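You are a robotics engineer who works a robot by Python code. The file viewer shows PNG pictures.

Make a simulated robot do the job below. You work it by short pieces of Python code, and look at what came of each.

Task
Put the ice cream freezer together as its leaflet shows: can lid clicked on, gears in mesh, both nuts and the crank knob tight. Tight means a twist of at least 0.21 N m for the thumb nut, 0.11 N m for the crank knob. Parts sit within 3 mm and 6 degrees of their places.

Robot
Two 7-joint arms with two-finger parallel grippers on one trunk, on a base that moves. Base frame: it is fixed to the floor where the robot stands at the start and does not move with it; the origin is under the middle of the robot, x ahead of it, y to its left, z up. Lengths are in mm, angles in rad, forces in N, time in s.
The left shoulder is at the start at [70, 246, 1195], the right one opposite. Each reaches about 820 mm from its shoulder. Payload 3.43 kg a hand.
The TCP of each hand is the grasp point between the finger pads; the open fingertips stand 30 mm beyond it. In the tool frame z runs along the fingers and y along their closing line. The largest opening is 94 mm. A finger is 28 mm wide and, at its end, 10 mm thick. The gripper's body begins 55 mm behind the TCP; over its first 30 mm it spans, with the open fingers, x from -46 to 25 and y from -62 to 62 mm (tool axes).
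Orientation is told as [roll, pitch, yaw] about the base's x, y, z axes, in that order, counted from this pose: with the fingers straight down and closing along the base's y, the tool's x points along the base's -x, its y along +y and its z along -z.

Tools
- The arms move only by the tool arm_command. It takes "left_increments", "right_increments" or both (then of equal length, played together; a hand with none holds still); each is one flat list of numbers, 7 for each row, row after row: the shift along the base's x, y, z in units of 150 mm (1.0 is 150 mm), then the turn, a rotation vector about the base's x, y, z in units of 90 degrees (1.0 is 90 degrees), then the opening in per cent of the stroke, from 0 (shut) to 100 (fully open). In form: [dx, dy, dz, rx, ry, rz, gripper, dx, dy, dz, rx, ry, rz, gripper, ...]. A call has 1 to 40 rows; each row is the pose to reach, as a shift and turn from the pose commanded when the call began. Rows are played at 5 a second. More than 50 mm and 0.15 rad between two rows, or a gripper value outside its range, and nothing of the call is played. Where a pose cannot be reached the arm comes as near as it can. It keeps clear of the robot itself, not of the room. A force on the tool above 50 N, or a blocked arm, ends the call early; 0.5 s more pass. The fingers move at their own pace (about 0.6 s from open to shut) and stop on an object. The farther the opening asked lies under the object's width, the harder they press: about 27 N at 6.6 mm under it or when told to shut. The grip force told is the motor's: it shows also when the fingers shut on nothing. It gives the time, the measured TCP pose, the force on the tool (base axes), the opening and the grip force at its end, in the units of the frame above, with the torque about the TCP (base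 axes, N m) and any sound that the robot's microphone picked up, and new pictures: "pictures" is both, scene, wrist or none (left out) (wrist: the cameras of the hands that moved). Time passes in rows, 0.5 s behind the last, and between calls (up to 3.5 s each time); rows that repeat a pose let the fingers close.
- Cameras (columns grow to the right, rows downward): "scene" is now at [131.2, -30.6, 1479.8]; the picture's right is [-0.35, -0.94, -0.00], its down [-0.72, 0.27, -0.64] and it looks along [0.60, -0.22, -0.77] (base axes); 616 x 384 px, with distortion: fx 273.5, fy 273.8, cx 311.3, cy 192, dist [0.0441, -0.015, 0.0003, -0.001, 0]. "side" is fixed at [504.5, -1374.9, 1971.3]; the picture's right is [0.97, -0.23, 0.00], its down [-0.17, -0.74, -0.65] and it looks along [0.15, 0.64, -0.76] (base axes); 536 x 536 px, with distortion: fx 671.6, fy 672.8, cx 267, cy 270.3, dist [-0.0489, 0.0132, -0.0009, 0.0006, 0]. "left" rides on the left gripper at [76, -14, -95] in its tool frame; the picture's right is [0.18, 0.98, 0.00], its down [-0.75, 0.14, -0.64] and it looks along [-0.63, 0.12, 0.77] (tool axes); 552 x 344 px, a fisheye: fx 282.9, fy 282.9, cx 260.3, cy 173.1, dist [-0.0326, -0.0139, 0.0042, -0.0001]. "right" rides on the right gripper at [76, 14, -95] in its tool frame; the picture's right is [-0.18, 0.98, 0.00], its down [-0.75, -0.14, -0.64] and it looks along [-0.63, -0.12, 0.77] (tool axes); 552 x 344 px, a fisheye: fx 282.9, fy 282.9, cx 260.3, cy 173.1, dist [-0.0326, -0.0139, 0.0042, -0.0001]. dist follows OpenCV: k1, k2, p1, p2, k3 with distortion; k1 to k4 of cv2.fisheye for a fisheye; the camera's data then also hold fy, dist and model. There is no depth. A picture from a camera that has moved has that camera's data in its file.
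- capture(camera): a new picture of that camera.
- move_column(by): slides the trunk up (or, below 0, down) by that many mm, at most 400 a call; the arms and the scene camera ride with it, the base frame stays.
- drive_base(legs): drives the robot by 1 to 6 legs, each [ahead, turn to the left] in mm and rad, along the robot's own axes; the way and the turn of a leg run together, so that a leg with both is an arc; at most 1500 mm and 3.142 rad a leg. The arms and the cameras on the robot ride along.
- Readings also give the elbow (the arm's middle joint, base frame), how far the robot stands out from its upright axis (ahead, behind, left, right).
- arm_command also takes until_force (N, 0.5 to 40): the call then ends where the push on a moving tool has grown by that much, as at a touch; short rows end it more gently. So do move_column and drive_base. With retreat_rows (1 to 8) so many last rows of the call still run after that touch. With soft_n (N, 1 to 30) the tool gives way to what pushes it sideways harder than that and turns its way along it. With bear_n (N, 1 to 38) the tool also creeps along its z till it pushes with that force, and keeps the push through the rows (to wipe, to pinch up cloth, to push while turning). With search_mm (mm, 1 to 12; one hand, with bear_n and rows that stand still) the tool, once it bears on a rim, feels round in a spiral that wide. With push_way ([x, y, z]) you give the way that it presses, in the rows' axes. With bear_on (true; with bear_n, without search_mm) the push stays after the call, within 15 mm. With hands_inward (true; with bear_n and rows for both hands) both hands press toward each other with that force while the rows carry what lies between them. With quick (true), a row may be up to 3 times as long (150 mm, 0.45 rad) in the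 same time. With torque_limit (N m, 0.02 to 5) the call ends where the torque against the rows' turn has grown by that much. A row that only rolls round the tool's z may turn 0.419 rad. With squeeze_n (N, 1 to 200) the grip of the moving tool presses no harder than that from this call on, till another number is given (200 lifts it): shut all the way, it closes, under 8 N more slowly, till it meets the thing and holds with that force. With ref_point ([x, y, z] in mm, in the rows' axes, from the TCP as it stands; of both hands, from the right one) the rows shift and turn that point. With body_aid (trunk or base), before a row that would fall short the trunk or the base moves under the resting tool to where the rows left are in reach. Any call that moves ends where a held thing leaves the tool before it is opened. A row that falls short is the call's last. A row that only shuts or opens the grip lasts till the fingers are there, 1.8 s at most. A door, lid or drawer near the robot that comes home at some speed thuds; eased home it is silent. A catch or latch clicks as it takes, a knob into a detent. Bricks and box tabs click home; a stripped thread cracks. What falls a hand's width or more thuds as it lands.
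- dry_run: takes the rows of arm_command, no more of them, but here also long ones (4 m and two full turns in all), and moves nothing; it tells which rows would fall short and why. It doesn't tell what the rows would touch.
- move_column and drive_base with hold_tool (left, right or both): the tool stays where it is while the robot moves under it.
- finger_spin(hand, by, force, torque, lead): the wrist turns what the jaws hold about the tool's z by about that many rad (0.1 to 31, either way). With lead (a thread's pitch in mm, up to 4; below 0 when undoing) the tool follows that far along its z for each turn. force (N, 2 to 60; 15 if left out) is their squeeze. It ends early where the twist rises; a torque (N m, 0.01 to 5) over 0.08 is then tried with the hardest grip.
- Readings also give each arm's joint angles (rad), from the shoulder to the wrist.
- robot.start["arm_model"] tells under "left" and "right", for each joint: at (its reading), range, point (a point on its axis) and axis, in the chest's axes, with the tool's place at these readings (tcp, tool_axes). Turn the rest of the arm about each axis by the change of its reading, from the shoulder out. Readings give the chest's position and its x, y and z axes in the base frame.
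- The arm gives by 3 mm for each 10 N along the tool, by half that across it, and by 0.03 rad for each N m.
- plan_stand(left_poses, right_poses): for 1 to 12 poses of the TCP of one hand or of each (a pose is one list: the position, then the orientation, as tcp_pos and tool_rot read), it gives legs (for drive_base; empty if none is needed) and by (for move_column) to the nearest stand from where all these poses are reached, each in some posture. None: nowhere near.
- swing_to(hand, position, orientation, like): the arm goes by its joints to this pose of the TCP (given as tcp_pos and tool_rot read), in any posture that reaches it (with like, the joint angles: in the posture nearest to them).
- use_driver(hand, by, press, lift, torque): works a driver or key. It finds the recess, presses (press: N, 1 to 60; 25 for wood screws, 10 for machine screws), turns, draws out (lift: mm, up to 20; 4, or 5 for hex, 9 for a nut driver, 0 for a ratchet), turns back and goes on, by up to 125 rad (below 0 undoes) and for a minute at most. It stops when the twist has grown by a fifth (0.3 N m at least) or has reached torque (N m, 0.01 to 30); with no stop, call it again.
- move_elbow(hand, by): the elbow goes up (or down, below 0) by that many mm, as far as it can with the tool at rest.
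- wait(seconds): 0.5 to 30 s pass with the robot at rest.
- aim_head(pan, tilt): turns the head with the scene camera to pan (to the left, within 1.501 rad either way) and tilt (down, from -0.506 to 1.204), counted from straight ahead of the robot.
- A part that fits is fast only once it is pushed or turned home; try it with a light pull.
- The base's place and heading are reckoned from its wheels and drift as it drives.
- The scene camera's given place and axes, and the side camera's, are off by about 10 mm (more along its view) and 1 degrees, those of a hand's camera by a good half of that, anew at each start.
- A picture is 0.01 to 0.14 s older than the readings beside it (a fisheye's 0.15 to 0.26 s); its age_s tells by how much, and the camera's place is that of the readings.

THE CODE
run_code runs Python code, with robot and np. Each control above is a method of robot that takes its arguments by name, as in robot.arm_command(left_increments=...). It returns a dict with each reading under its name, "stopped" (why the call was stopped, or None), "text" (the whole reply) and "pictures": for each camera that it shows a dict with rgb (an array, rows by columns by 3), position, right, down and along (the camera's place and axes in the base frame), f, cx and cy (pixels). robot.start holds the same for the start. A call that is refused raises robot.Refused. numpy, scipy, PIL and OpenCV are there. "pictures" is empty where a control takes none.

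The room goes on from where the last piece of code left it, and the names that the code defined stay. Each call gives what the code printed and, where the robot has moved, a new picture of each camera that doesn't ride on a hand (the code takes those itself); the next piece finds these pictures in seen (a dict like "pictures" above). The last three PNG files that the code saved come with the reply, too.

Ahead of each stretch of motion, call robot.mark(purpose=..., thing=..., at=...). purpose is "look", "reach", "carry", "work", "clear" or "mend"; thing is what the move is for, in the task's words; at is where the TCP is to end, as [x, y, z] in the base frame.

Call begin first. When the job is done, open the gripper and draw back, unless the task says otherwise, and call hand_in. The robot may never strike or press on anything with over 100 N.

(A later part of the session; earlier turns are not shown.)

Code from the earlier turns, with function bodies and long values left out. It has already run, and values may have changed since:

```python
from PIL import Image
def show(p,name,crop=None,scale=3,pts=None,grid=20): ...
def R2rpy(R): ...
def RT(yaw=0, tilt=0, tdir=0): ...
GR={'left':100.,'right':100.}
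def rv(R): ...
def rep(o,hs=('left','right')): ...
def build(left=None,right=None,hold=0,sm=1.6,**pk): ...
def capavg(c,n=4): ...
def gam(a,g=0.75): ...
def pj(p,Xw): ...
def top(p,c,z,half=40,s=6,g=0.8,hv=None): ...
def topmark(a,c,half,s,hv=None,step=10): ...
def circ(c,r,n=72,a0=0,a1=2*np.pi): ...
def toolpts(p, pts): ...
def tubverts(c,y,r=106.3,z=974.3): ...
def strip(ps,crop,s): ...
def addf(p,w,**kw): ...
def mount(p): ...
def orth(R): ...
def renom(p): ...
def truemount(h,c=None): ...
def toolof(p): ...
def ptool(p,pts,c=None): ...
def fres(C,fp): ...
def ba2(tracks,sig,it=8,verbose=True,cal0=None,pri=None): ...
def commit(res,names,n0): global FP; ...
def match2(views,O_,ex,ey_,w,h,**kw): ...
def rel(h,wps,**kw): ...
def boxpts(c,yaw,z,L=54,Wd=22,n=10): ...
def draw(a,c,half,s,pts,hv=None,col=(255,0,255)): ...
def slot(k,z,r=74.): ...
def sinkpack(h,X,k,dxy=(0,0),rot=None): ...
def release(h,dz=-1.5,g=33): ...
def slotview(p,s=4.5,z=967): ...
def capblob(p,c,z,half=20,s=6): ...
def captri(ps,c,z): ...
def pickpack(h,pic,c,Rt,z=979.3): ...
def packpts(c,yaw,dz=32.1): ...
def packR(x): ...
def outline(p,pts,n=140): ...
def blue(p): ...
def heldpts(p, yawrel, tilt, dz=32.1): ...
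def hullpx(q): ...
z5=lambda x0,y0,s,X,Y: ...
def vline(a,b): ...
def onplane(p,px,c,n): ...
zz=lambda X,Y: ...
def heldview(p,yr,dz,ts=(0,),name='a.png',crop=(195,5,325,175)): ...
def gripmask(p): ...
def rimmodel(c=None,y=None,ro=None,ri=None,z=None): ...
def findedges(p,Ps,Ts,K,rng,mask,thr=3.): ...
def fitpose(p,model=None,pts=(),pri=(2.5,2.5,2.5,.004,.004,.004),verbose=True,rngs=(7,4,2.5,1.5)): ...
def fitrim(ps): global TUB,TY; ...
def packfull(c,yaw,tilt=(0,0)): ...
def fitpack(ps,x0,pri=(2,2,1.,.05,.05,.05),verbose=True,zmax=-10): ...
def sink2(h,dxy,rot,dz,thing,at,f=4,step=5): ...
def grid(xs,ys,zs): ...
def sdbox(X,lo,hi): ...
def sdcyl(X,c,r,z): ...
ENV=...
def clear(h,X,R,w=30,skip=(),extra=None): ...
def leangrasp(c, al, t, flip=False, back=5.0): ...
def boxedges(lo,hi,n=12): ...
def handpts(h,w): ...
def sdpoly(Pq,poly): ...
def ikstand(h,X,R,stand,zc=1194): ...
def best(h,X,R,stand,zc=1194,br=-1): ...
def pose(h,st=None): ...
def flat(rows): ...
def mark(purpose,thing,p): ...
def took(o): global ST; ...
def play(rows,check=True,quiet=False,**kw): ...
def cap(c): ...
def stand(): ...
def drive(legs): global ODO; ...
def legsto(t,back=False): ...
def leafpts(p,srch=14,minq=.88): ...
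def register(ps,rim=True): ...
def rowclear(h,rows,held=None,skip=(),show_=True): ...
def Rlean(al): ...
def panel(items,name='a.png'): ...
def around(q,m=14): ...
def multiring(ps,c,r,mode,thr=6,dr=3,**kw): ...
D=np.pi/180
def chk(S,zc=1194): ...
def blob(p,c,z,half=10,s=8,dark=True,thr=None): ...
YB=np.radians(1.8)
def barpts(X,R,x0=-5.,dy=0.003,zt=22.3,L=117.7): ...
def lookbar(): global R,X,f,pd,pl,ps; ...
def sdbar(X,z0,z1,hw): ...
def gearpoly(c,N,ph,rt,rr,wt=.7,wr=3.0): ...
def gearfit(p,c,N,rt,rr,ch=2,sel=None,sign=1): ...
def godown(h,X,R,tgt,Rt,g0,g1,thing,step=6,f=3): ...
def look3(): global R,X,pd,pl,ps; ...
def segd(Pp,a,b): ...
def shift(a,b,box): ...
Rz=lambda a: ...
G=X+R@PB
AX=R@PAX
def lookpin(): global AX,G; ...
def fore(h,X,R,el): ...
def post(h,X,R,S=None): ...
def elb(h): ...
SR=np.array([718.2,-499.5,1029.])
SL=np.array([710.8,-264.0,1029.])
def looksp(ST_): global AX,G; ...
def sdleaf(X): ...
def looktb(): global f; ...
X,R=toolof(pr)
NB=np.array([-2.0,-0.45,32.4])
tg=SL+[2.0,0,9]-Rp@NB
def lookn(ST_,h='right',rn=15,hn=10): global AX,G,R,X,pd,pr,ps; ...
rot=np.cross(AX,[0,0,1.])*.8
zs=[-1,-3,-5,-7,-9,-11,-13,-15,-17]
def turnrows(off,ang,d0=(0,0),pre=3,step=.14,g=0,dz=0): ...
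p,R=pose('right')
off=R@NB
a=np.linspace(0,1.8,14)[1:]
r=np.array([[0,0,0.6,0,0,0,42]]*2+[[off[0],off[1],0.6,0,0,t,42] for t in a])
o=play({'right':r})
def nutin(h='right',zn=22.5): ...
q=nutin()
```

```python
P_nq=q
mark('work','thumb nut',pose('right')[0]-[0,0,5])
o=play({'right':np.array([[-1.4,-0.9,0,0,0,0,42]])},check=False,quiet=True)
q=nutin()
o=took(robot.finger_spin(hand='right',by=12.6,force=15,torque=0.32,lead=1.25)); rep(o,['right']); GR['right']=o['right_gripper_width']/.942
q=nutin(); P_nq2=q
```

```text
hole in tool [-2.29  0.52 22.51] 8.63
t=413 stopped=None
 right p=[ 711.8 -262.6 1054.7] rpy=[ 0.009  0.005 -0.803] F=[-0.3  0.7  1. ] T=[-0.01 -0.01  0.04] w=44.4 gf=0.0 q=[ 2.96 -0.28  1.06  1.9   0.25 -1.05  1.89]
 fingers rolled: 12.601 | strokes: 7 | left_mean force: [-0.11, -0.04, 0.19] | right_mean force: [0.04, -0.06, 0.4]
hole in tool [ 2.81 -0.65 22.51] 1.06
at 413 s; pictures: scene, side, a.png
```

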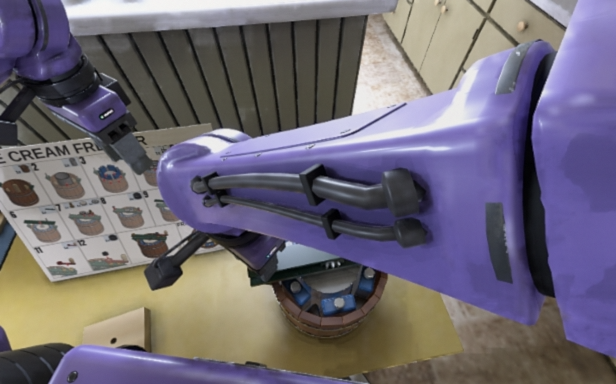

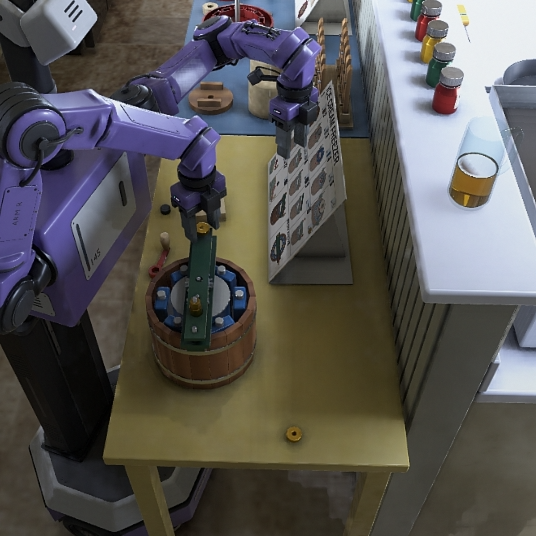

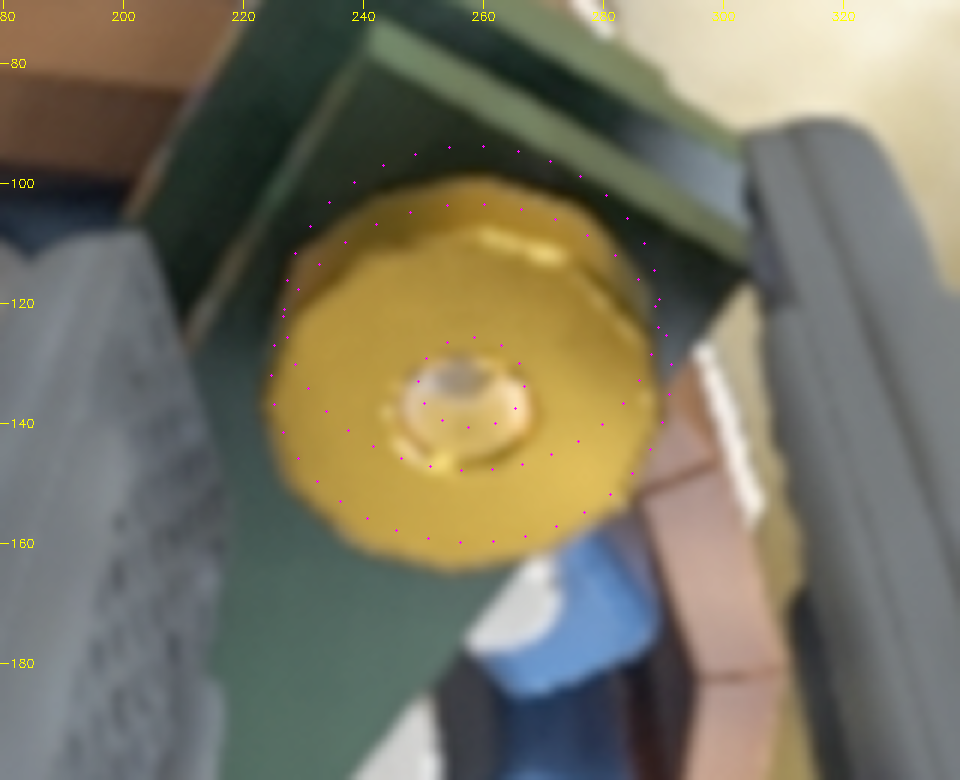

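```python
mark('work','thumb nut',pose('right')[0]-[0,0,2])
o=took(robot.finger_spin(hand='right',by=18,force=15,torque=0.32,lead=1.25)); rep(o,['right']); GR['right']=o['right_gripper_width']/.942
q=nutin(); P_nq3=q
```

```text
t=467 stopped=the twist at the wrist rose to the torque asked for
 right p=[ 712.1 -264.3 1050.3] rpy=[ 0.009 -0.012 -0.316] F=[0.5 0.6 0.3] T=[ 0.   -0.01  0.  ] w=44.5 gf=0.0 q=[ 2.83 -0.22  1.11  1.9   0.04 -1.06  1.57]
 fingers rolled: 12.043 | strokes: 6 | stopped: the twist at the wrist rose to the torque asked for | left_mean force: [-0.06, 0.09, -0.1] | right_mean force: [-0.03, 0.02, -0.08]
hole in tool [-1.64 -1.16 22.52] 10.55
at 467 s; pictures: scene, side, a.png
```

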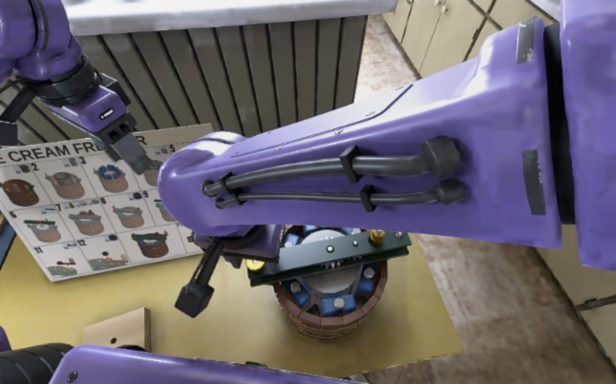

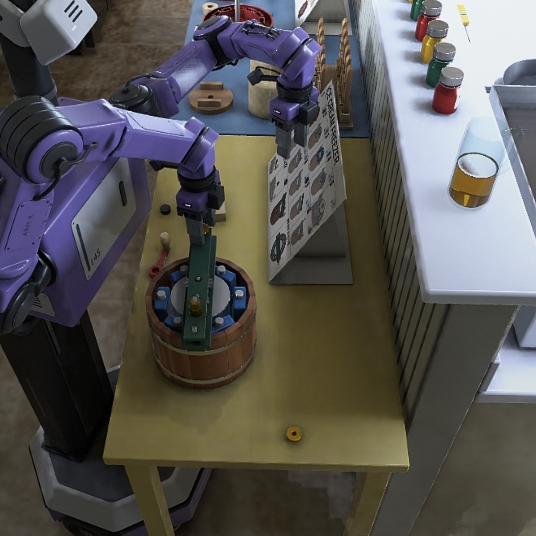

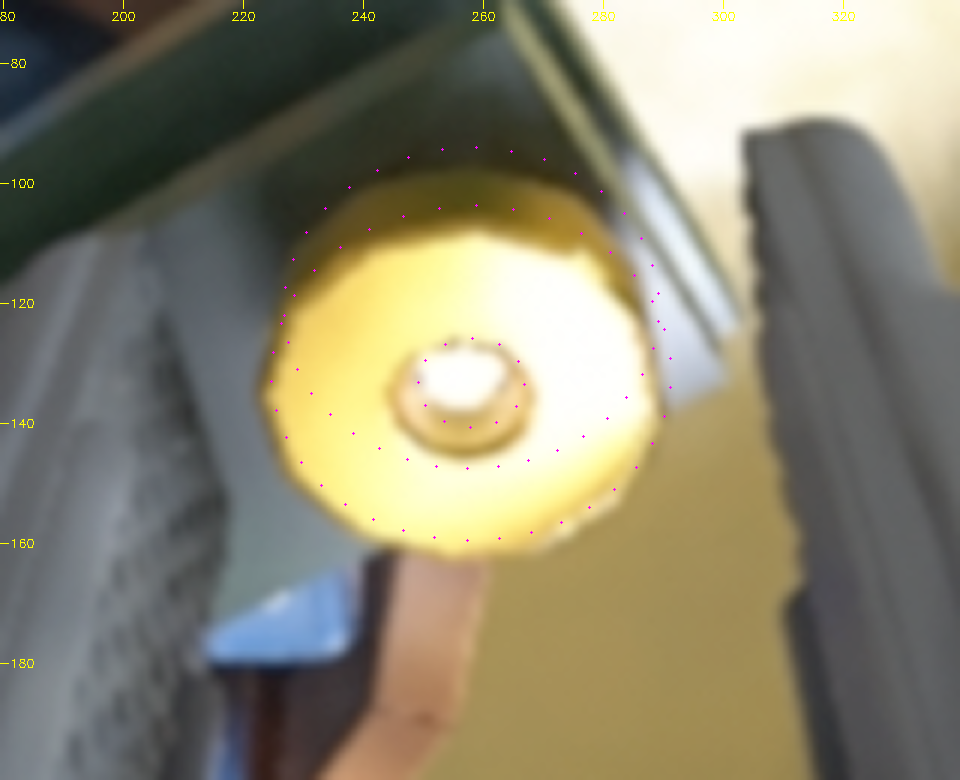

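```python
ENV['nutL']=lambda X:sdcyl(X,SL,15,1031)
mark('clear','thumb nut',(712,-264,1090))
p,R=pose('right')
rows=build(right=[(p+[0,0,38],None,47,16),((745,-300,1112),RT(-5*D),47),((840,-450,1105),RT(20*D),47),((895,-565,1010),RT(55*D),47),((902,-581,920),RT(75*D),47),((902,-581,874),RT(75*D),47,22)])
rowclear('right',rows)
mark('reach','thumb nut',(902,-581,832))
o=play(rows)
pr=capavg('right',4); X,R=toolof(pr); print(X,R2rpy(R))
b,dd=blob(pr,(902,-581),812,6.5); print(b,dd)
ps=capavg('scene',3); pd=capavg('side',3); fitpose(ps,pts=leafpts(ps),pri=(.7,.7,.7,.001,.001,.001))
ims=[]
for z in (812,800):
    a=top(pr,b,z,22,11); topmark(a,b,22,11,step=5); ims.append(a)
Image.fromarray(np.hstack(ims)).save('b.png')
pp=np.vstack([circ(np.r_[SL[:2],1020.5],15,24),circ(np.r_[SL[:2],1031],15,24)])
panel([(ps,(236,240,286,290),12,pj(ps,pp)),(pd,(180,210,230,260),12,pj(pd,pp))],'a.png')
```

```text
clear [5, 10, 25, 38, 50, 65, 72, 83, 93, 80, 72, 81, 102, 113, 110, 95, 70, 51, 44] worst (2.4, 'finger', 'topbar') row 0
t=471 stopped=None
 right p=[ 903.  -582.4  875.9] rpy=[0.005 0.    1.312] F=[-0.6 -0.2  0.5] T=[-0.    0.01  0.02] w=44.5 gf=0.1 q=[ 1.75  0.51  1.05  1.53 -0.99 -1.36 -0.29]
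 right joints allow a turn about the tool's z of: [4.363, -2.793]
[ 903.12259497 -582.09701724  875.81160699] [ 5.02958899e-03 -6.07833569e-04  1.31195043e+00]
[ 902.89 -583.    812.  ] 8.07
scene 222 n 161 med 0.15 extra [-0.1  0.1  0.2] [ 0.0011  0.0003 -0.0007]
at 471 s; pictures: scene, side, b.png, a.png
```

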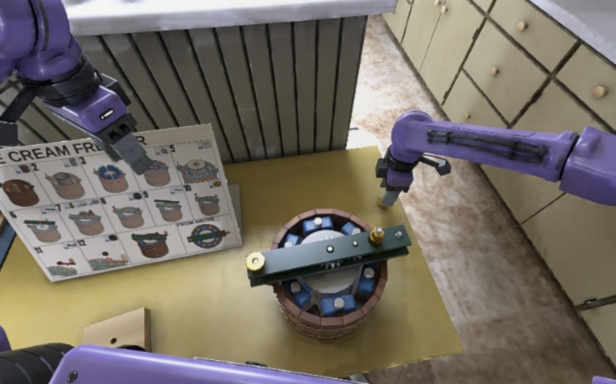

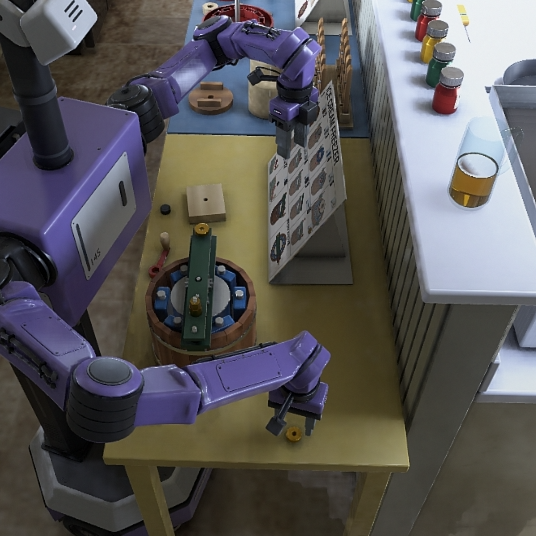

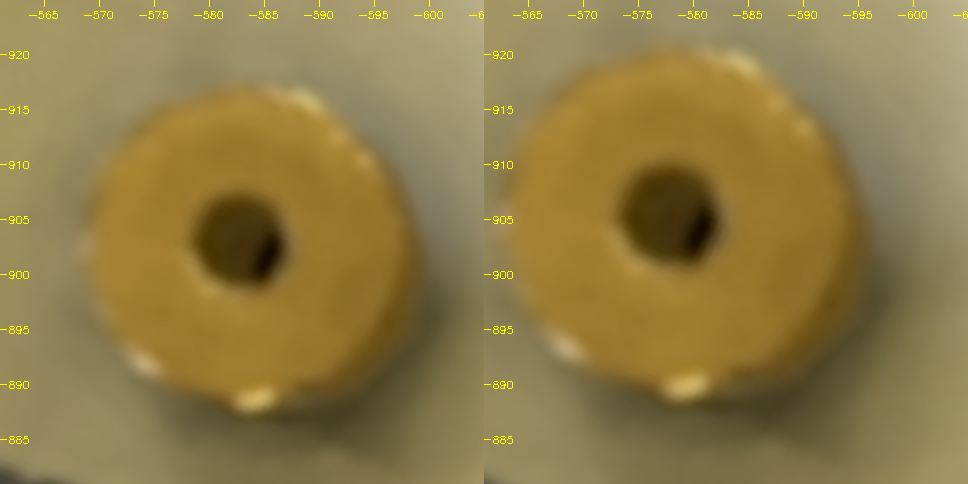

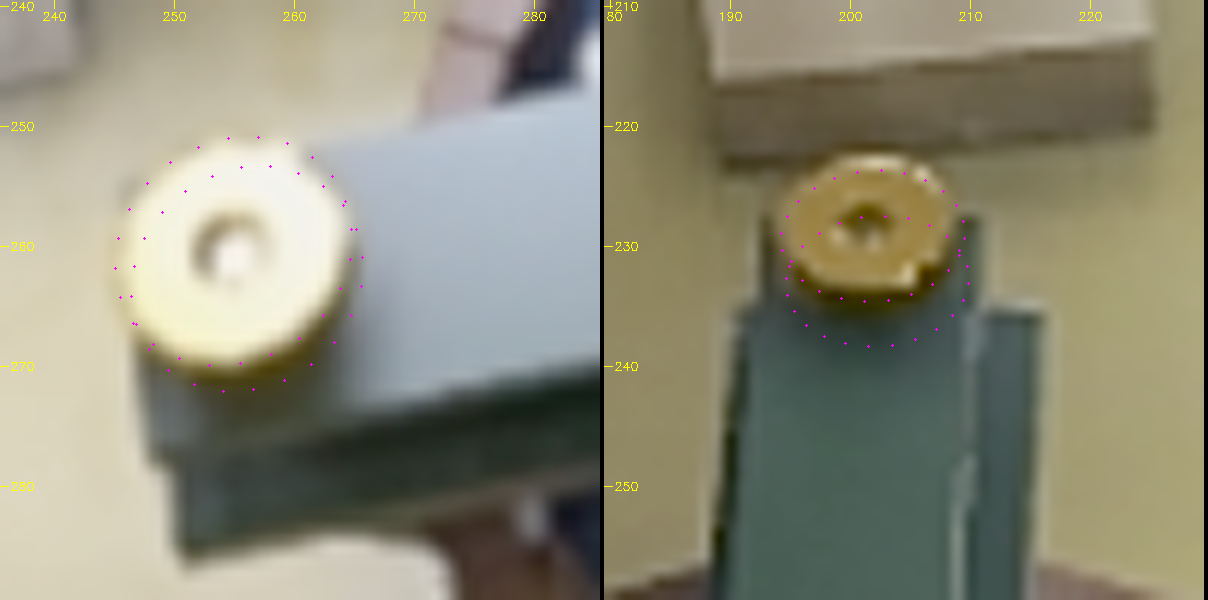

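```python
o=godown('right',X,R,(902.9,-583.0,832.5),RT(75*D),47,42,'thumb nut')
pr=capavg('right',3); X,R=toolof(pr); b,dd=blob(pr,(903,-583),812,6.5)
e=R.T@(b-X); print('before closing',b,dd,e.round(2))
d=R@np.array([e[0],e[1],0])
o=play({'right':np.array([[d[0],d[1],0,0,0,0,42]]+[[d[0],d[1],0,0,0,0,0]]*3,float)},check=False)
pr=capavg('right',4); X,R=toolof(pr); P_n2=pr; b,dd=blob(pr,b,812,6.5); print(b,dd,(R.T@(b-X)).round(2),X,R2rpy(R))
q=nutin('right',20.3)
S6=(255,-294,0.)
for nm,h,Xq,ys in (('nutR','right',(718,-499.5,1058),(45,90,135)),('hub','right',(582,-182,832),(78,-102)),('hub','left',(582,-182,832),(78,-102)),('crankp','right',(717.4,-458.5,1070),(-82,98)),('crankp','left',(717.4,-458.5,1070),(-82,98)),('knob','left',(577,26,832),(0,-90,90)),('knobp','left',(717.4,-458.5,1090),(0,90,-90))):
    for y in ys:
        b_=best(h,np.array(Xq,float),RT(y*D),S6); print(nm,h,y,None if b_ is None else (b_[0],b_[1].tolist(),b_[2].tolist()))
```

```text
move [ -0.2  -0.9 -43.3] [-0.002 -0.005 -0.003]
t=474 stopped=None
 right p=[ 902.9 -580.2  832.8] rpy=[ 0.000e+00 -1.000e-03  1.313e+00] F=[-0.4 -0.3 -0.4] T=[-0.03 -0.05 -0.01] w=39.7 gf=0.0 q=[ 1.68  0.48  1.01  1.48 -1.06 -1.26 -0.32]
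 right joints allow a turn about the tool's z of: [4.363, -2.793]
before closing [ 903.45 -580.42  812.  ] 8.69 [ 0.13 -0.64 20.32]
t=475 stopped=None
 right p=[ 903.1 -580.1  833.3] rpy=[ 0.000e+00 -1.000e-03  1.313e+00] F=[ 0.5  0.  -0.3] T=[0.02 0.01 0.  ] w=28.2 gf=27.2 q=[ 1.68  0.48  1.01  1.48 -1.06 -1.27 -0.32]
 right joints allow a turn about the tool's z of: [4.363, -2.793] | left_mean force: [-0.29, 0.13, 0.05] | right_mean force: [0.07, 0.29, -0.28]
[ 903.49 -579.87  812.  ] 9.01 [-0.25 -0.24 20.76] [ 903.20609776 -580.07111785  832.76256854] [ 8.62992553e-04 -8.22254718e-04  1.31230333e+00]
hole in tool [ 0.05 -0.19 20.3 ] 8.94
nutR right 45 (0.55, [2.39, 0.78, 0.77, 1.96, -0.67, -1.48, 0.52], [491.0, -729.0, 1341.0])
nutR right 90 (0.55, [2.39, 0.78, 0.77, 1.96, -0.67, -1.48, -0.27], [491.0, -729.0, 1341.0])
nutR right 135 (0.55, [2.39, 0.78, 0.77, 1.96, -0.67, -1.48, -1.05], [491.0, -729.0, 1341.0])
hub right 78 (0.27, [1.57, -0.13, 1.08, 1.63, -1.24, -1.27, 0.75], [609.0, -477.0, 1181.0])
hub right -102 (0.27, [1.57, -0.13, 1.08, 1.63, -1.24, -1.27, -2.39], [609.0, -477.0, 1181.0])
hub left 78 (0.09, [2.3, -0.31, 0.33, 2.2, -0.79, -0.09, 2.64], [548.0, -145.0, 1354.0])
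hub left -102 (0.31, [1.64, 0.64, 0.93, 2.2, -1.56, -1.25, 0.2], [572.0, 107.0, 1193.0])
crankp right -82 (0.41, [2.56, 0.5, 0.61, 1.93, -0.46, -1.27, 2.59], [490.0, -663.0, 1400.0])
crankp right 98 (0.59, [2.38, 0.67, 0.83, 1.93, -0.61, -1.47, -0.35], [506.0, -702.0, 1354.0])
crankp left -82 (0.16, [1.76, -0.25, 1.55, 1.03, -0.74, -1.96, 0.49], [594.0, -147.0, 1244.0])
crankp left 98 (0.16, [1.76, -0.25, 1.55, 1.03, -0.74, -1.96, -2.65], [594.0, -147.0, 1244.0])
knob left 0 (0.22, [1.41, 1.51, 1.13, 2.29, -1.63, -1.34, 1.26], [367.0, 240.0, 1174.0])
knob left -90 (0.22, [1.41, 1.51, 1.13, 2.29, -1.63, -1.34, -0.31], [367.0, 240.0, 1174.0])
knob left 90 (0.22, [2.27, 0.12, -0.21, 2.29, 1.91, -0.1, -0.51], [563.0, -6.0, 1356.0])
knobp left 0 (0.15, [1.79, -0.25, 1.57, 1.01, -0.7, -2.0, 1.93], [592.0, -148.0, 1253.0])
knobp left 90 (0.15, [1.79, -0.25, 1.57, 1.01, -0.7, -2.0, -2.78], [591.0, -149.0, 1253.0])
knobp left -90 (0.15, [1.79, -0.25, 1.57, 1.01, -0.7, -2.0, 0.36], [592.0, -148.0, 1253.0])
at 475 s; pictures: scene, side, a.png
```

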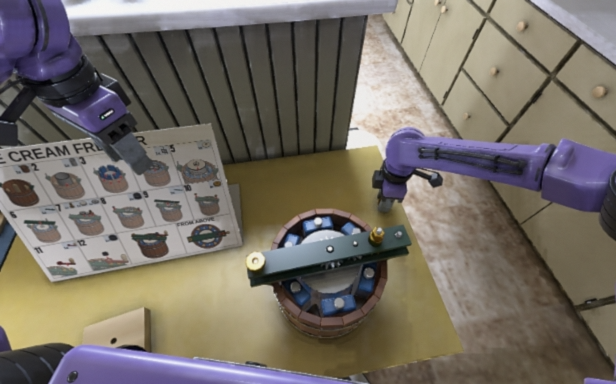

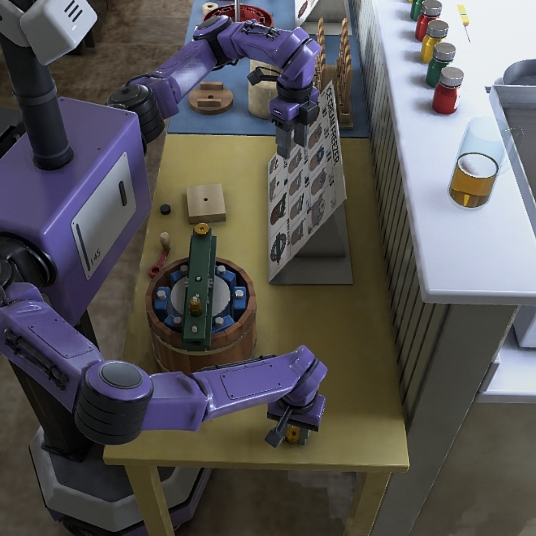

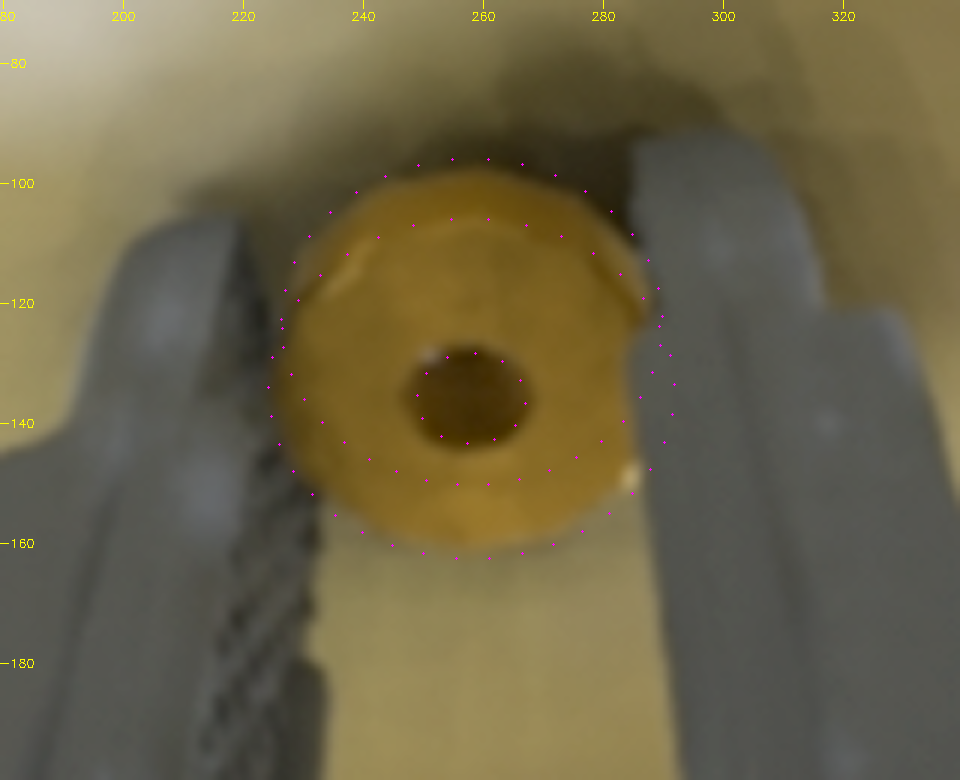

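```python
for S_ in ((253,-268,0),(255,-294,0),(250,-320,0),(245,-300,-.05),(240,-270,-.08),(262,-330,.0)):
    out=[]
    for nm,h,Xq,y in (('nutR','right',(718,-499.5,1058),90),('hub','right',(582,-182,832),78),('crankp','right',(717.4,-458.5,1070),-82),('knob','left',(577,26,832),0),('knobp','left',(717.4,-458.5,1090),0),('knobh','left',(717.4,-458.5,1130),0)):
        b_=best(h,np.array(Xq,float),RT(y*D),S_); out.append((nm,None if b_ is None else b_[0]))
    print(S_,out)
print(stand())
```

```text
(253, -268, 0) [('nutR', 0.56), ('hub', 0.35), ('crankp', 0.39), ('knob', 0.21), ('knobp', 0.02), ('knobh', None)]
(255, -294, 0) [('nutR', 0.55), ('hub', 0.27), ('crankp', 0.41), ('knob', 0.22), ('knobp', 0.15), ('knobh', 0.13)]
(250, -320, 0) [('nutR', 0.59), ('hub', 0.19), ('crankp', 0.4), ('knob', 0.26), ('knobp', 0.25), ('knobh', 0.23)]
(245, -300, -0.05) [('nutR', 0.65), ('hub', 0.2), ('crankp', 0.46), ('knob', 0.22), ('knobp', 0.24), ('knobh', 0.22)]
(240, -270, -0.08) [('nutR', 0.7), ('hub', 0.26), ('crankp', 0.48), ('knob', 0.19), ('knobp', 0.16), ('knobh', 0.13)]
(262, -330, 0.0) [('nutR', 0.55), ('hub', 0.14), ('crankp', 0.39), ('knob', 0.24), ('knobp', 0.3), ('knobh', 0.29)]
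[ 4.29208394e+02 -2.94138076e+02 -2.97979493e-01]
at 475 s; pictures: none, as the robot has not moved
```

```python
NB=np.array([0.0,-0.2,32.7])
p,R=pose('right')
rows=build(right=[(p+[0,0,45],None,0,22),((890,-605,980),RT(90*D),0),((813,-628,1112),RT(118*D),0,34)])
rowclear('right',rows,skip=(('finger','table'),))
mark('carry','thumb nut',(718,-499.5,1112))
o=play(rows,quiet=True)
drive([[0,0.278],[-179,0]])
o=took(robot.aim_head(pan=-0.1,tilt=0.88))
ps=capavg('scene',3); pr=capavg('right',3); pl=capavg('left',2)
show(ps,'a.png',None,2); show(pr,'b.png',None,2); show(pl,'c.png',None,2)
```

```text
clear [95, 112, 113, 117, 117, 121, 125, 127, 128, 133, 136] worst (91.5, 'body', 'table') row 0
t=481 stopped=None
 left p=[ 635.6   31.4 1126.5] rpy=[ 0.004  0.    -0.432] F=[ 0.2 -0.5 -0.1] T=[ 0.   -0.01 -0.01] w=42.0 gf=0.0 q=[ 1.82  1.42  1.8   2.15 -0.27 -2.52  1.39]
 right p=[ 709.9 -510.6 1110.3] rpy=[-7.000e-03 -1.000e-03  2.326e+00] F=[-0.4  0.3  0.1] T=[-0.01 -0.    0.01] w=28.2 gf=26.9 q=[ 2.2   0.9   1.23  1.87 -0.52 -1.97 -0.8 ]
stand [ 2.48506e+02 -2.88316e+02 -3.00000e-02]
at 482 s; pictures: scene, side, a.png, b.png, c.png
```

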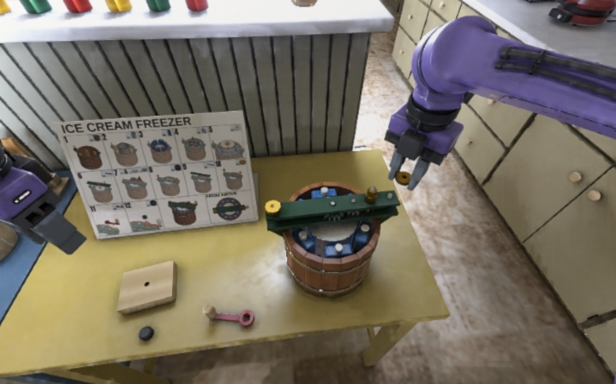

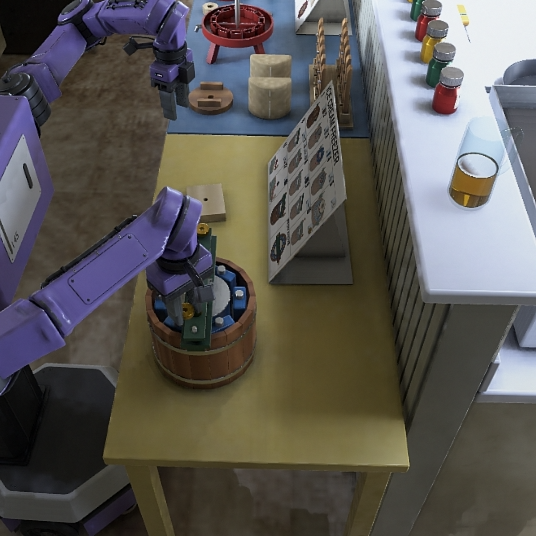

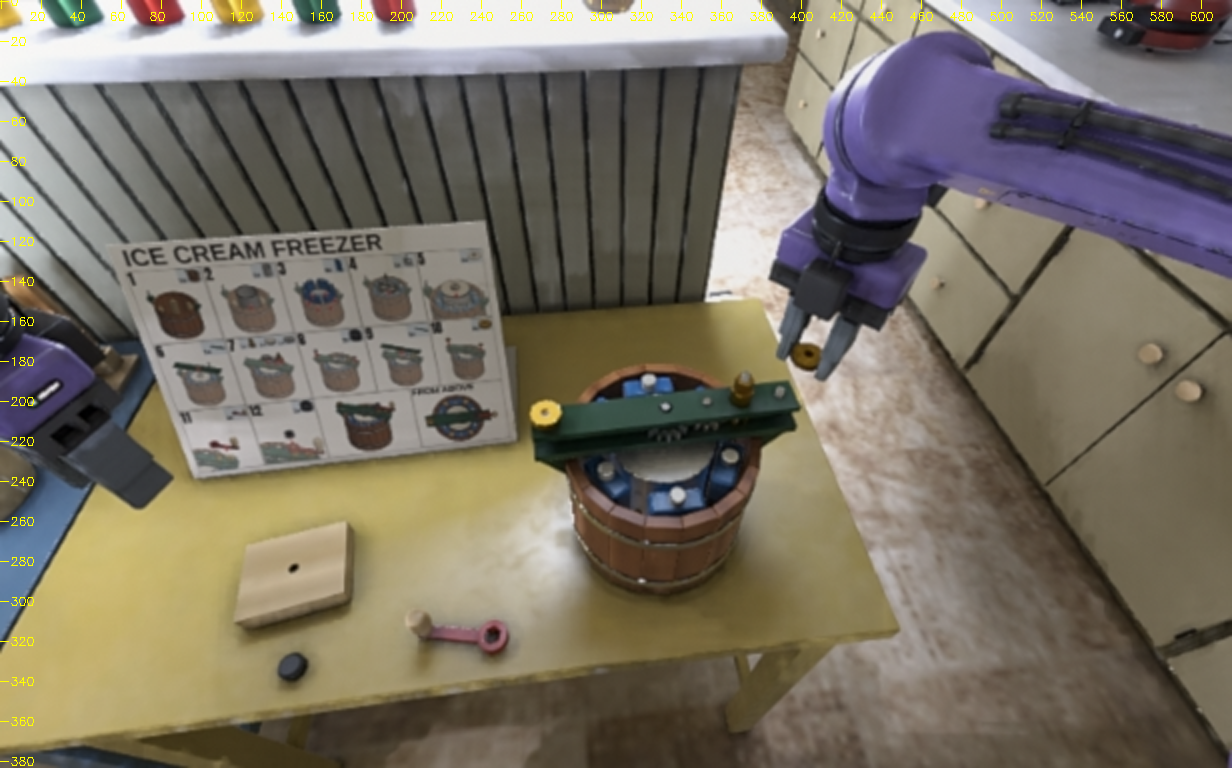

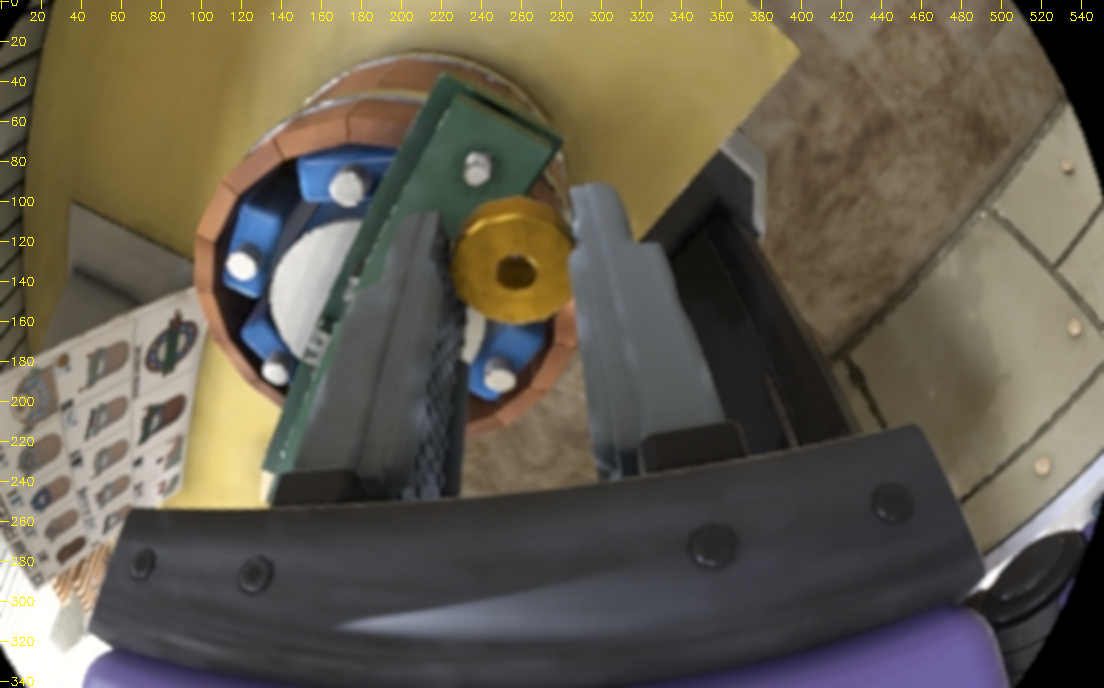

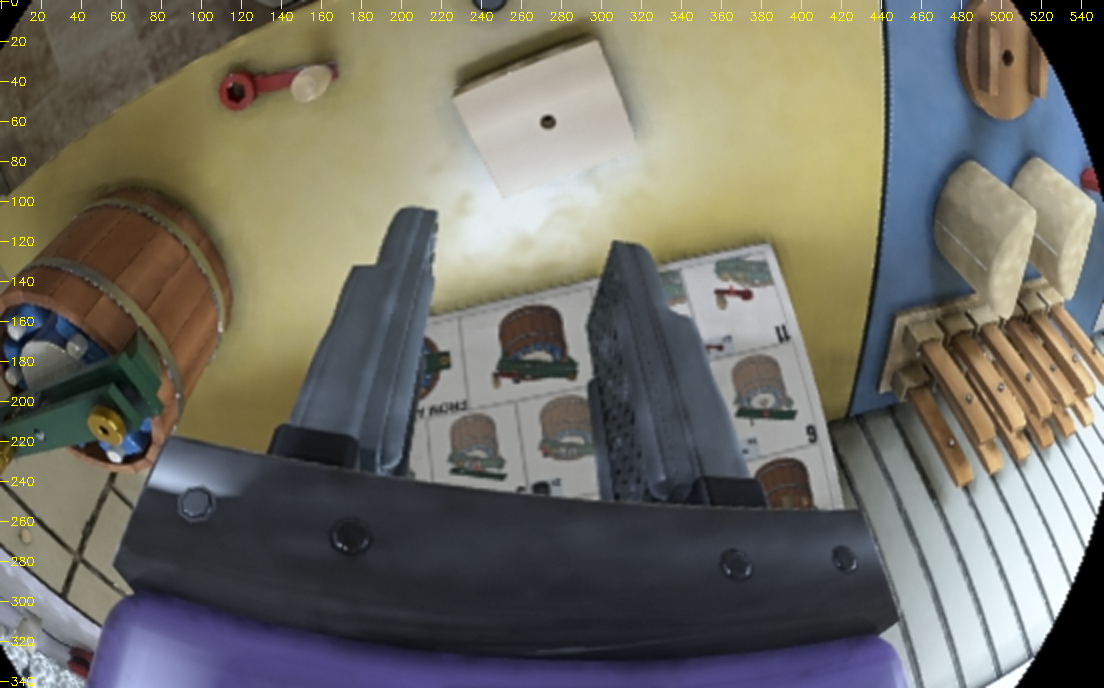

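```python
register([ps]); register([ps,pr,pl])
P_s6=(ps,pr,pl)
fitpose(pr,pri=(1.5,1.5,1.5,.002,.002,.002)); X,R=toolof(pr)
tb=np.array([[714.5+x*np.sin(YB)+y*np.cos(YB),-381.75-x*np.cos(YB)+y*np.sin(YB),1020.5] for x,y in [(x,y) for x in np.arange(-132.3,133,6.3) for y in (-18,18)]+[(x,y) for x in (-132.3,132.3) for y in np.arange(-18,19,4)]])
SR[2]=SL[2]=1030.5
pp=np.vstack([rimmodel()[0],tb,circ(SR,3.3,12),circ(np.r_[SR[:2],1020.5],4,12)])
panel([(pr,(150,30,310,170),5,pj(pr,pp)),(ps,(345,165,425,225),10,pj(ps,pp))],'a.png')
pp=np.vstack([circ(np.r_[SL[:2],1025.5],14.7,24),circ(np.r_[SL[:2],1032.5],14.7,24),tb])
panel([(pl,(30,190,90,240),12,pj(pl,pp)),(ps,(255,190,295,235),14,pj(ps,pp))],'b.png')
```

```text
odo fix [ 0.1603 -1.9171  0.0094] [(154, 140)] med 0.14 [[-0.0, 0.139, 0.169, 0.001, 0.0, -0.0]] stand [ 2.49094e+02 -2.89524e+02 -2.10000e-02]
odo fix [-0.4814  0.4899 -0.0014] [(155, 141), (95, 93), (66, 43)] med 0.18 [[-0.153, -0.125, 0.389, 0.001, 0.001, 0.001], [2.186, -0.536, 0.624, 0.001, 0.0, -0.001], [0.418, 0.969, -1.059, -0.004, -0.0, -0.001]] stand [ 2.48505e+02 -2.89172e+02 -2.20000e-02]
right 228 n 91 med 0.19 extra [ 4.1 -0.3  0.6] [-0.      0.006   0.0008] tool [ 707.2 -509.6 1111. ] shift [-2.9 -1.8 -0.6] [-1.10e-02  1.00e-03  2.33e+00]
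at 482 s; pictures: a.png, b.png
```

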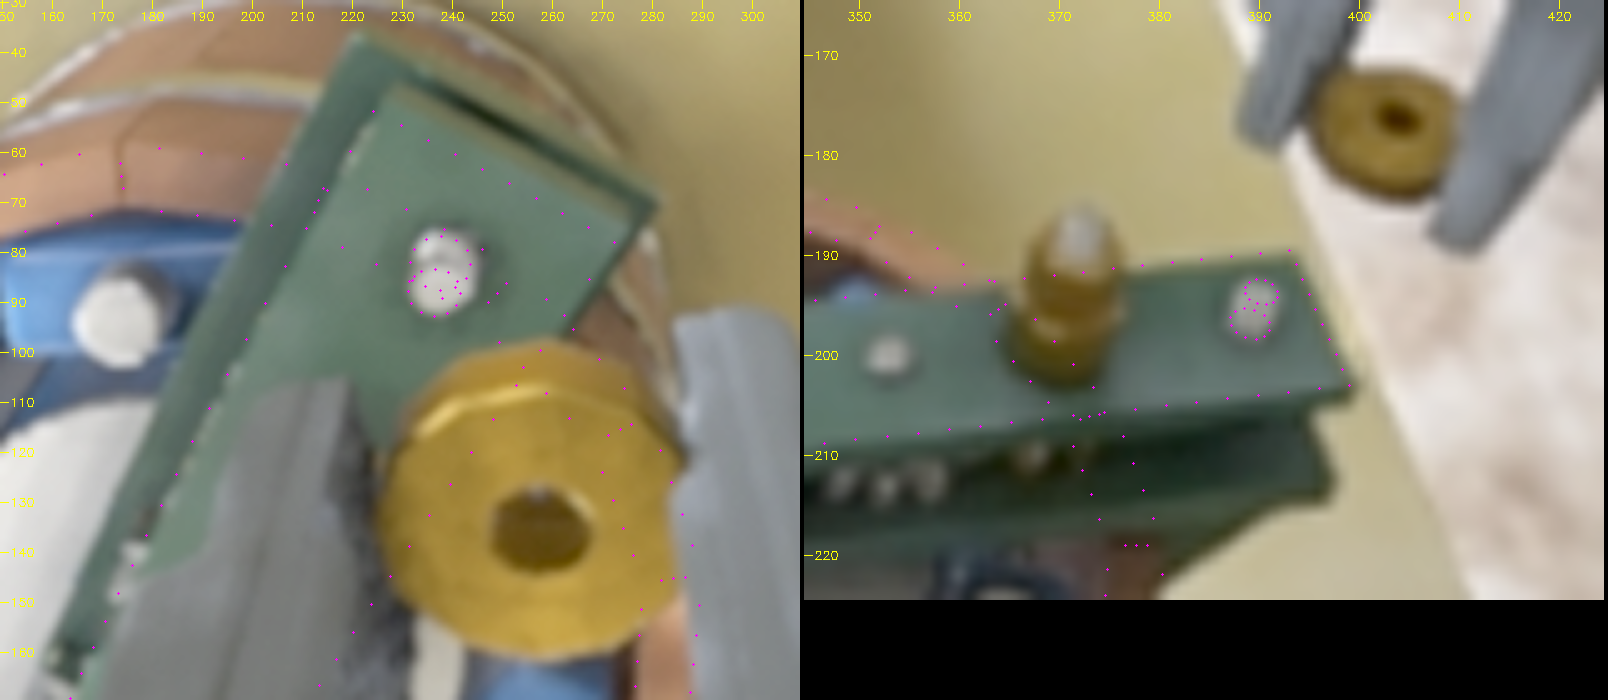

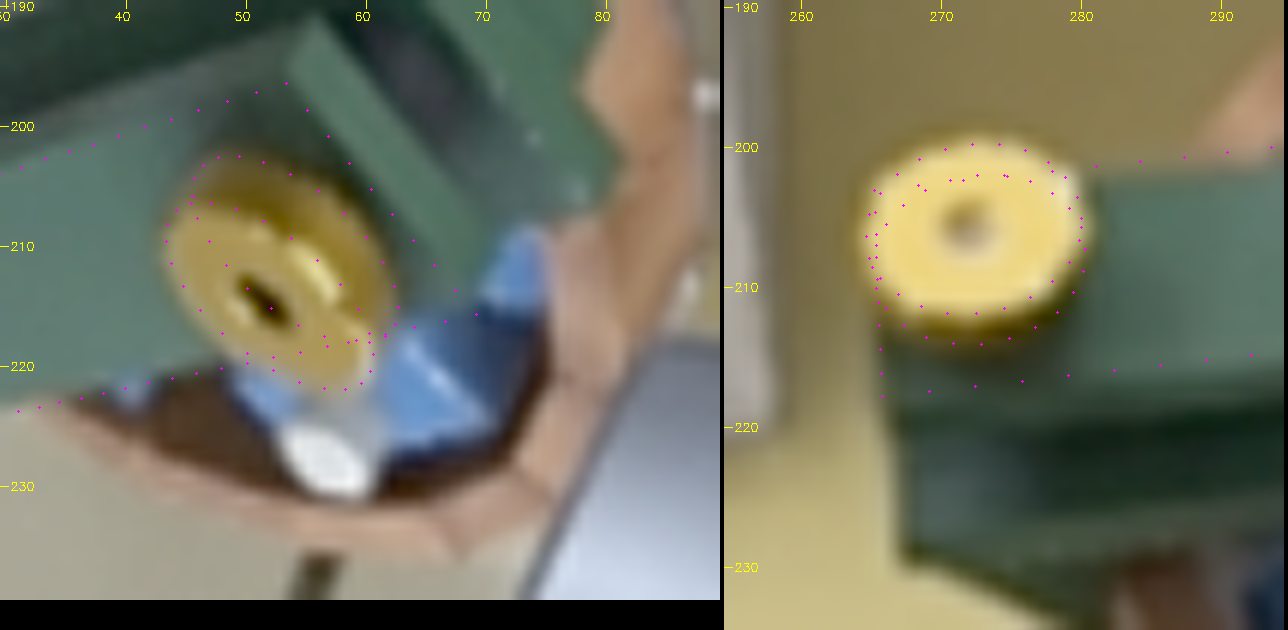

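```python
Y0=np.radians(135.8); Rp=RT(Y0)
d=SR+[0,0,7]-Rp@NB-X; rot=rv(Rp@R.T); print(d,rot)
mark('carry','thumb nut',SR+[0,0,30])
ks=[.35,.7,.95,1,1,1]; zs=[.15,.35,.58,.78,.92,1]
o=play({'right':np.array([[d[0]*k,d[1]*k,d[2]*z,*(rot*k),0] for k,z in zip(ks,zs)])})
def lookn(ST_,h='right',rn=14.5,hn=12,zb=1020.5):
    global G,AX,X,R,pr,ps,pd
    pr=capavg(h,3); ps=capavg('scene',3); pd=capavg('side',3)
    fitpose(ps,pts=leafpts(ps),pri=(.7,.7,.7,.001,.001,.001)); fitpose(pr,pri=(1.5,1.5,1.5,.002,.002,.002)); X,R=toolof(pr)
    G=X+R@NB; AX=-R[:,2]; print('base',G.round(1),'axis',AX.round(3))
    pp=np.vstack([circ(ST_,4,16),circ(np.r_[ST_[:2],zb],4,16),circ(G+hn*AX,rn,24),circ(G+hn*AX,4,12),tb])
    it=[]
    for q,hw,s in ((pr,70,5),(pd,25,12),(ps,25,12)):
        c=pj(q,(ST_+G)/2)[0].round().astype(int); it.append((q,(max(c[0]-hw,0),max(c[1]-hw,0),c[0]+hw,c[1]+hw),s,pj(q,pp)))
    panel(it,'a.png')
lookn(SR)
```

```text
[ 10.862916    10.00196433 -40.79058265] [-0.00673116  0.00871579  0.04020188]
t=484 stopped=None
 right p=[ 720.9 -499.6 1071.2] rpy=[ 1.000e-03 -2.000e-03  2.374e+00] F=[-0.1  0.2 -0.6] T=[0.06 0.02 0.01] w=28.2 gf=27.4 q=[ 2.11  0.87  1.21  1.86 -0.63 -1.87 -0.88]
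 right joints allow a turn about the tool's z of: [5.236, -2.793]
scene 231 n 143 med 0.15 extra [ 0.1 -0.9  0.2] [0.002  0.0009 0.0003] 
right 230 n 71 med 0.18 extra [ 1.3 -0.3 -0.6] [ 0.0071  0.0016 -0.0047] tool [ 719.8 -499.9 1071.5] shift [-0.9 -0.7  0.8] [ 2.000e-03 -9.000e-03  2.369e+00]
base [ 719.6 -499.6 1038.8] axis [ 0.008 -0.005  1.   ]
at 484 s; pictures: scene, side, a.png
```

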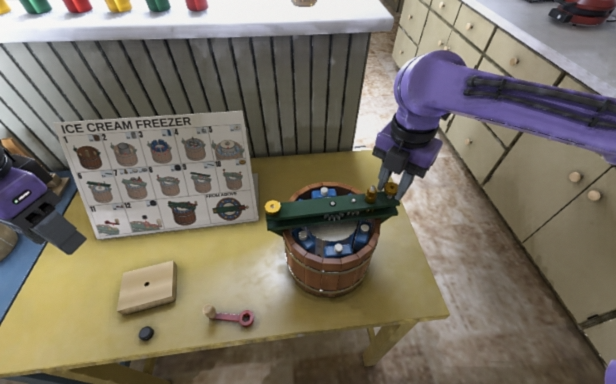

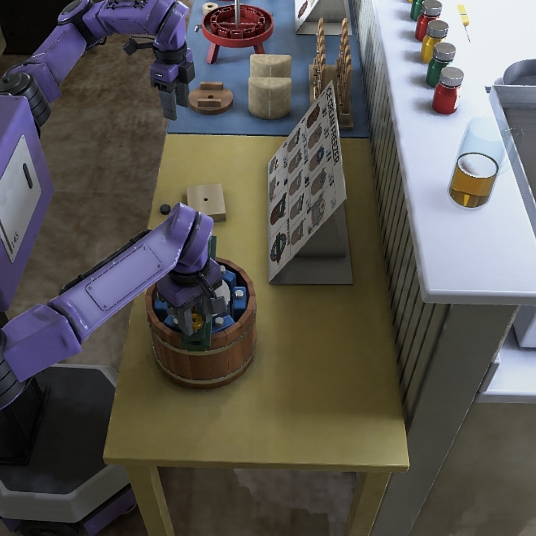

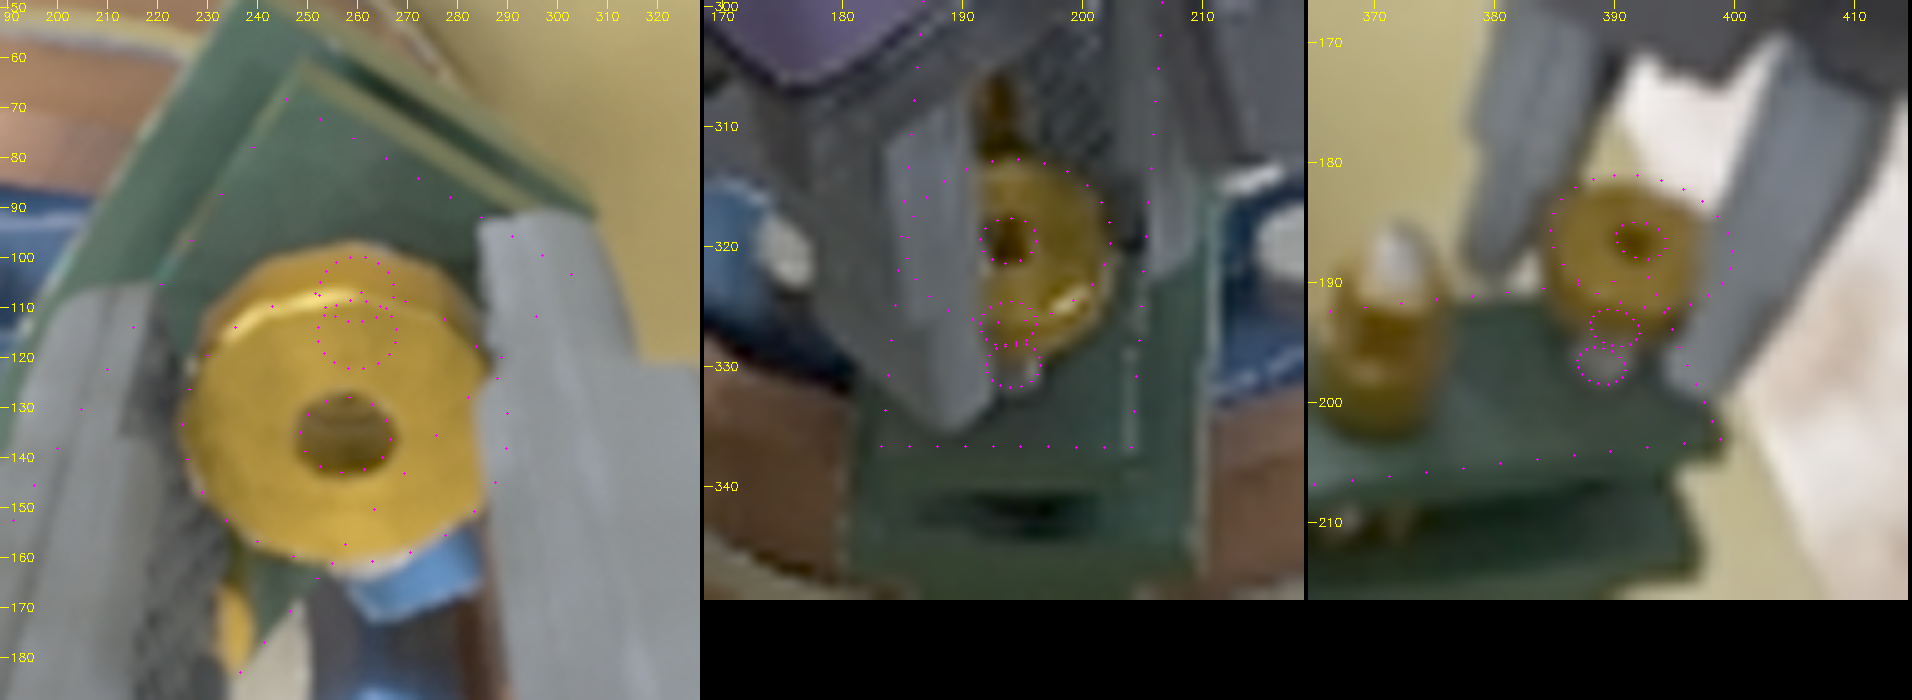

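```python
mark('carry','thumb nut',SR+[0,0,28])
zs=[-1,-3,-5,-7,-9,-11,-13,-15,-17]
o=play({'right':np.array([[-0.8,0,z,0,0,0,0] for z in zs],float)},until_force=4)
lookn(SR)
```

```text
t=486 stopped=stopped in row 8 (right hand): the force on the tool changed by as much as was asked; the commanded pose now lies on the row's line, as far along as the tool got
 right p=[ 720.1 -499.  1059.5] rpy=[ 3.000e-03 -2.000e-03  2.374e+00] F=[ 0.2 -0.1  1.4] T=[-0.05 -0.03  0.  ] w=28.2 gf=27.0 q=[ 2.09  0.88  1.2   1.88 -0.66 -1.84 -0.88]
 right joints allow a turn about the tool's z of: [5.236, -2.793] | stopped in row 8 (right hand): the force on the tool changed by as much as was asked; the commanded pose now lies on the row's line, as far along as the tool got
scene 234 n 142 med 0.15 extra [-0.  -0.8  0.4] [0.0018 0.001  0.0004] 
right 233 n 63 med 0.17 extra [-2.9 -7.   5.4] [ 0.0292 -0.0006  0.0009] tool [ 721.7 -497.2 1053. ] shift [ 1.9  2.1 -6.6] [-2.000e-03 -3.100e-02  2.375e+00]
base [ 721.1 -496.3 1020.3] axis [ 0.021 -0.023  1.   ]
at 486 s; pictures: scene, side, a.png
```

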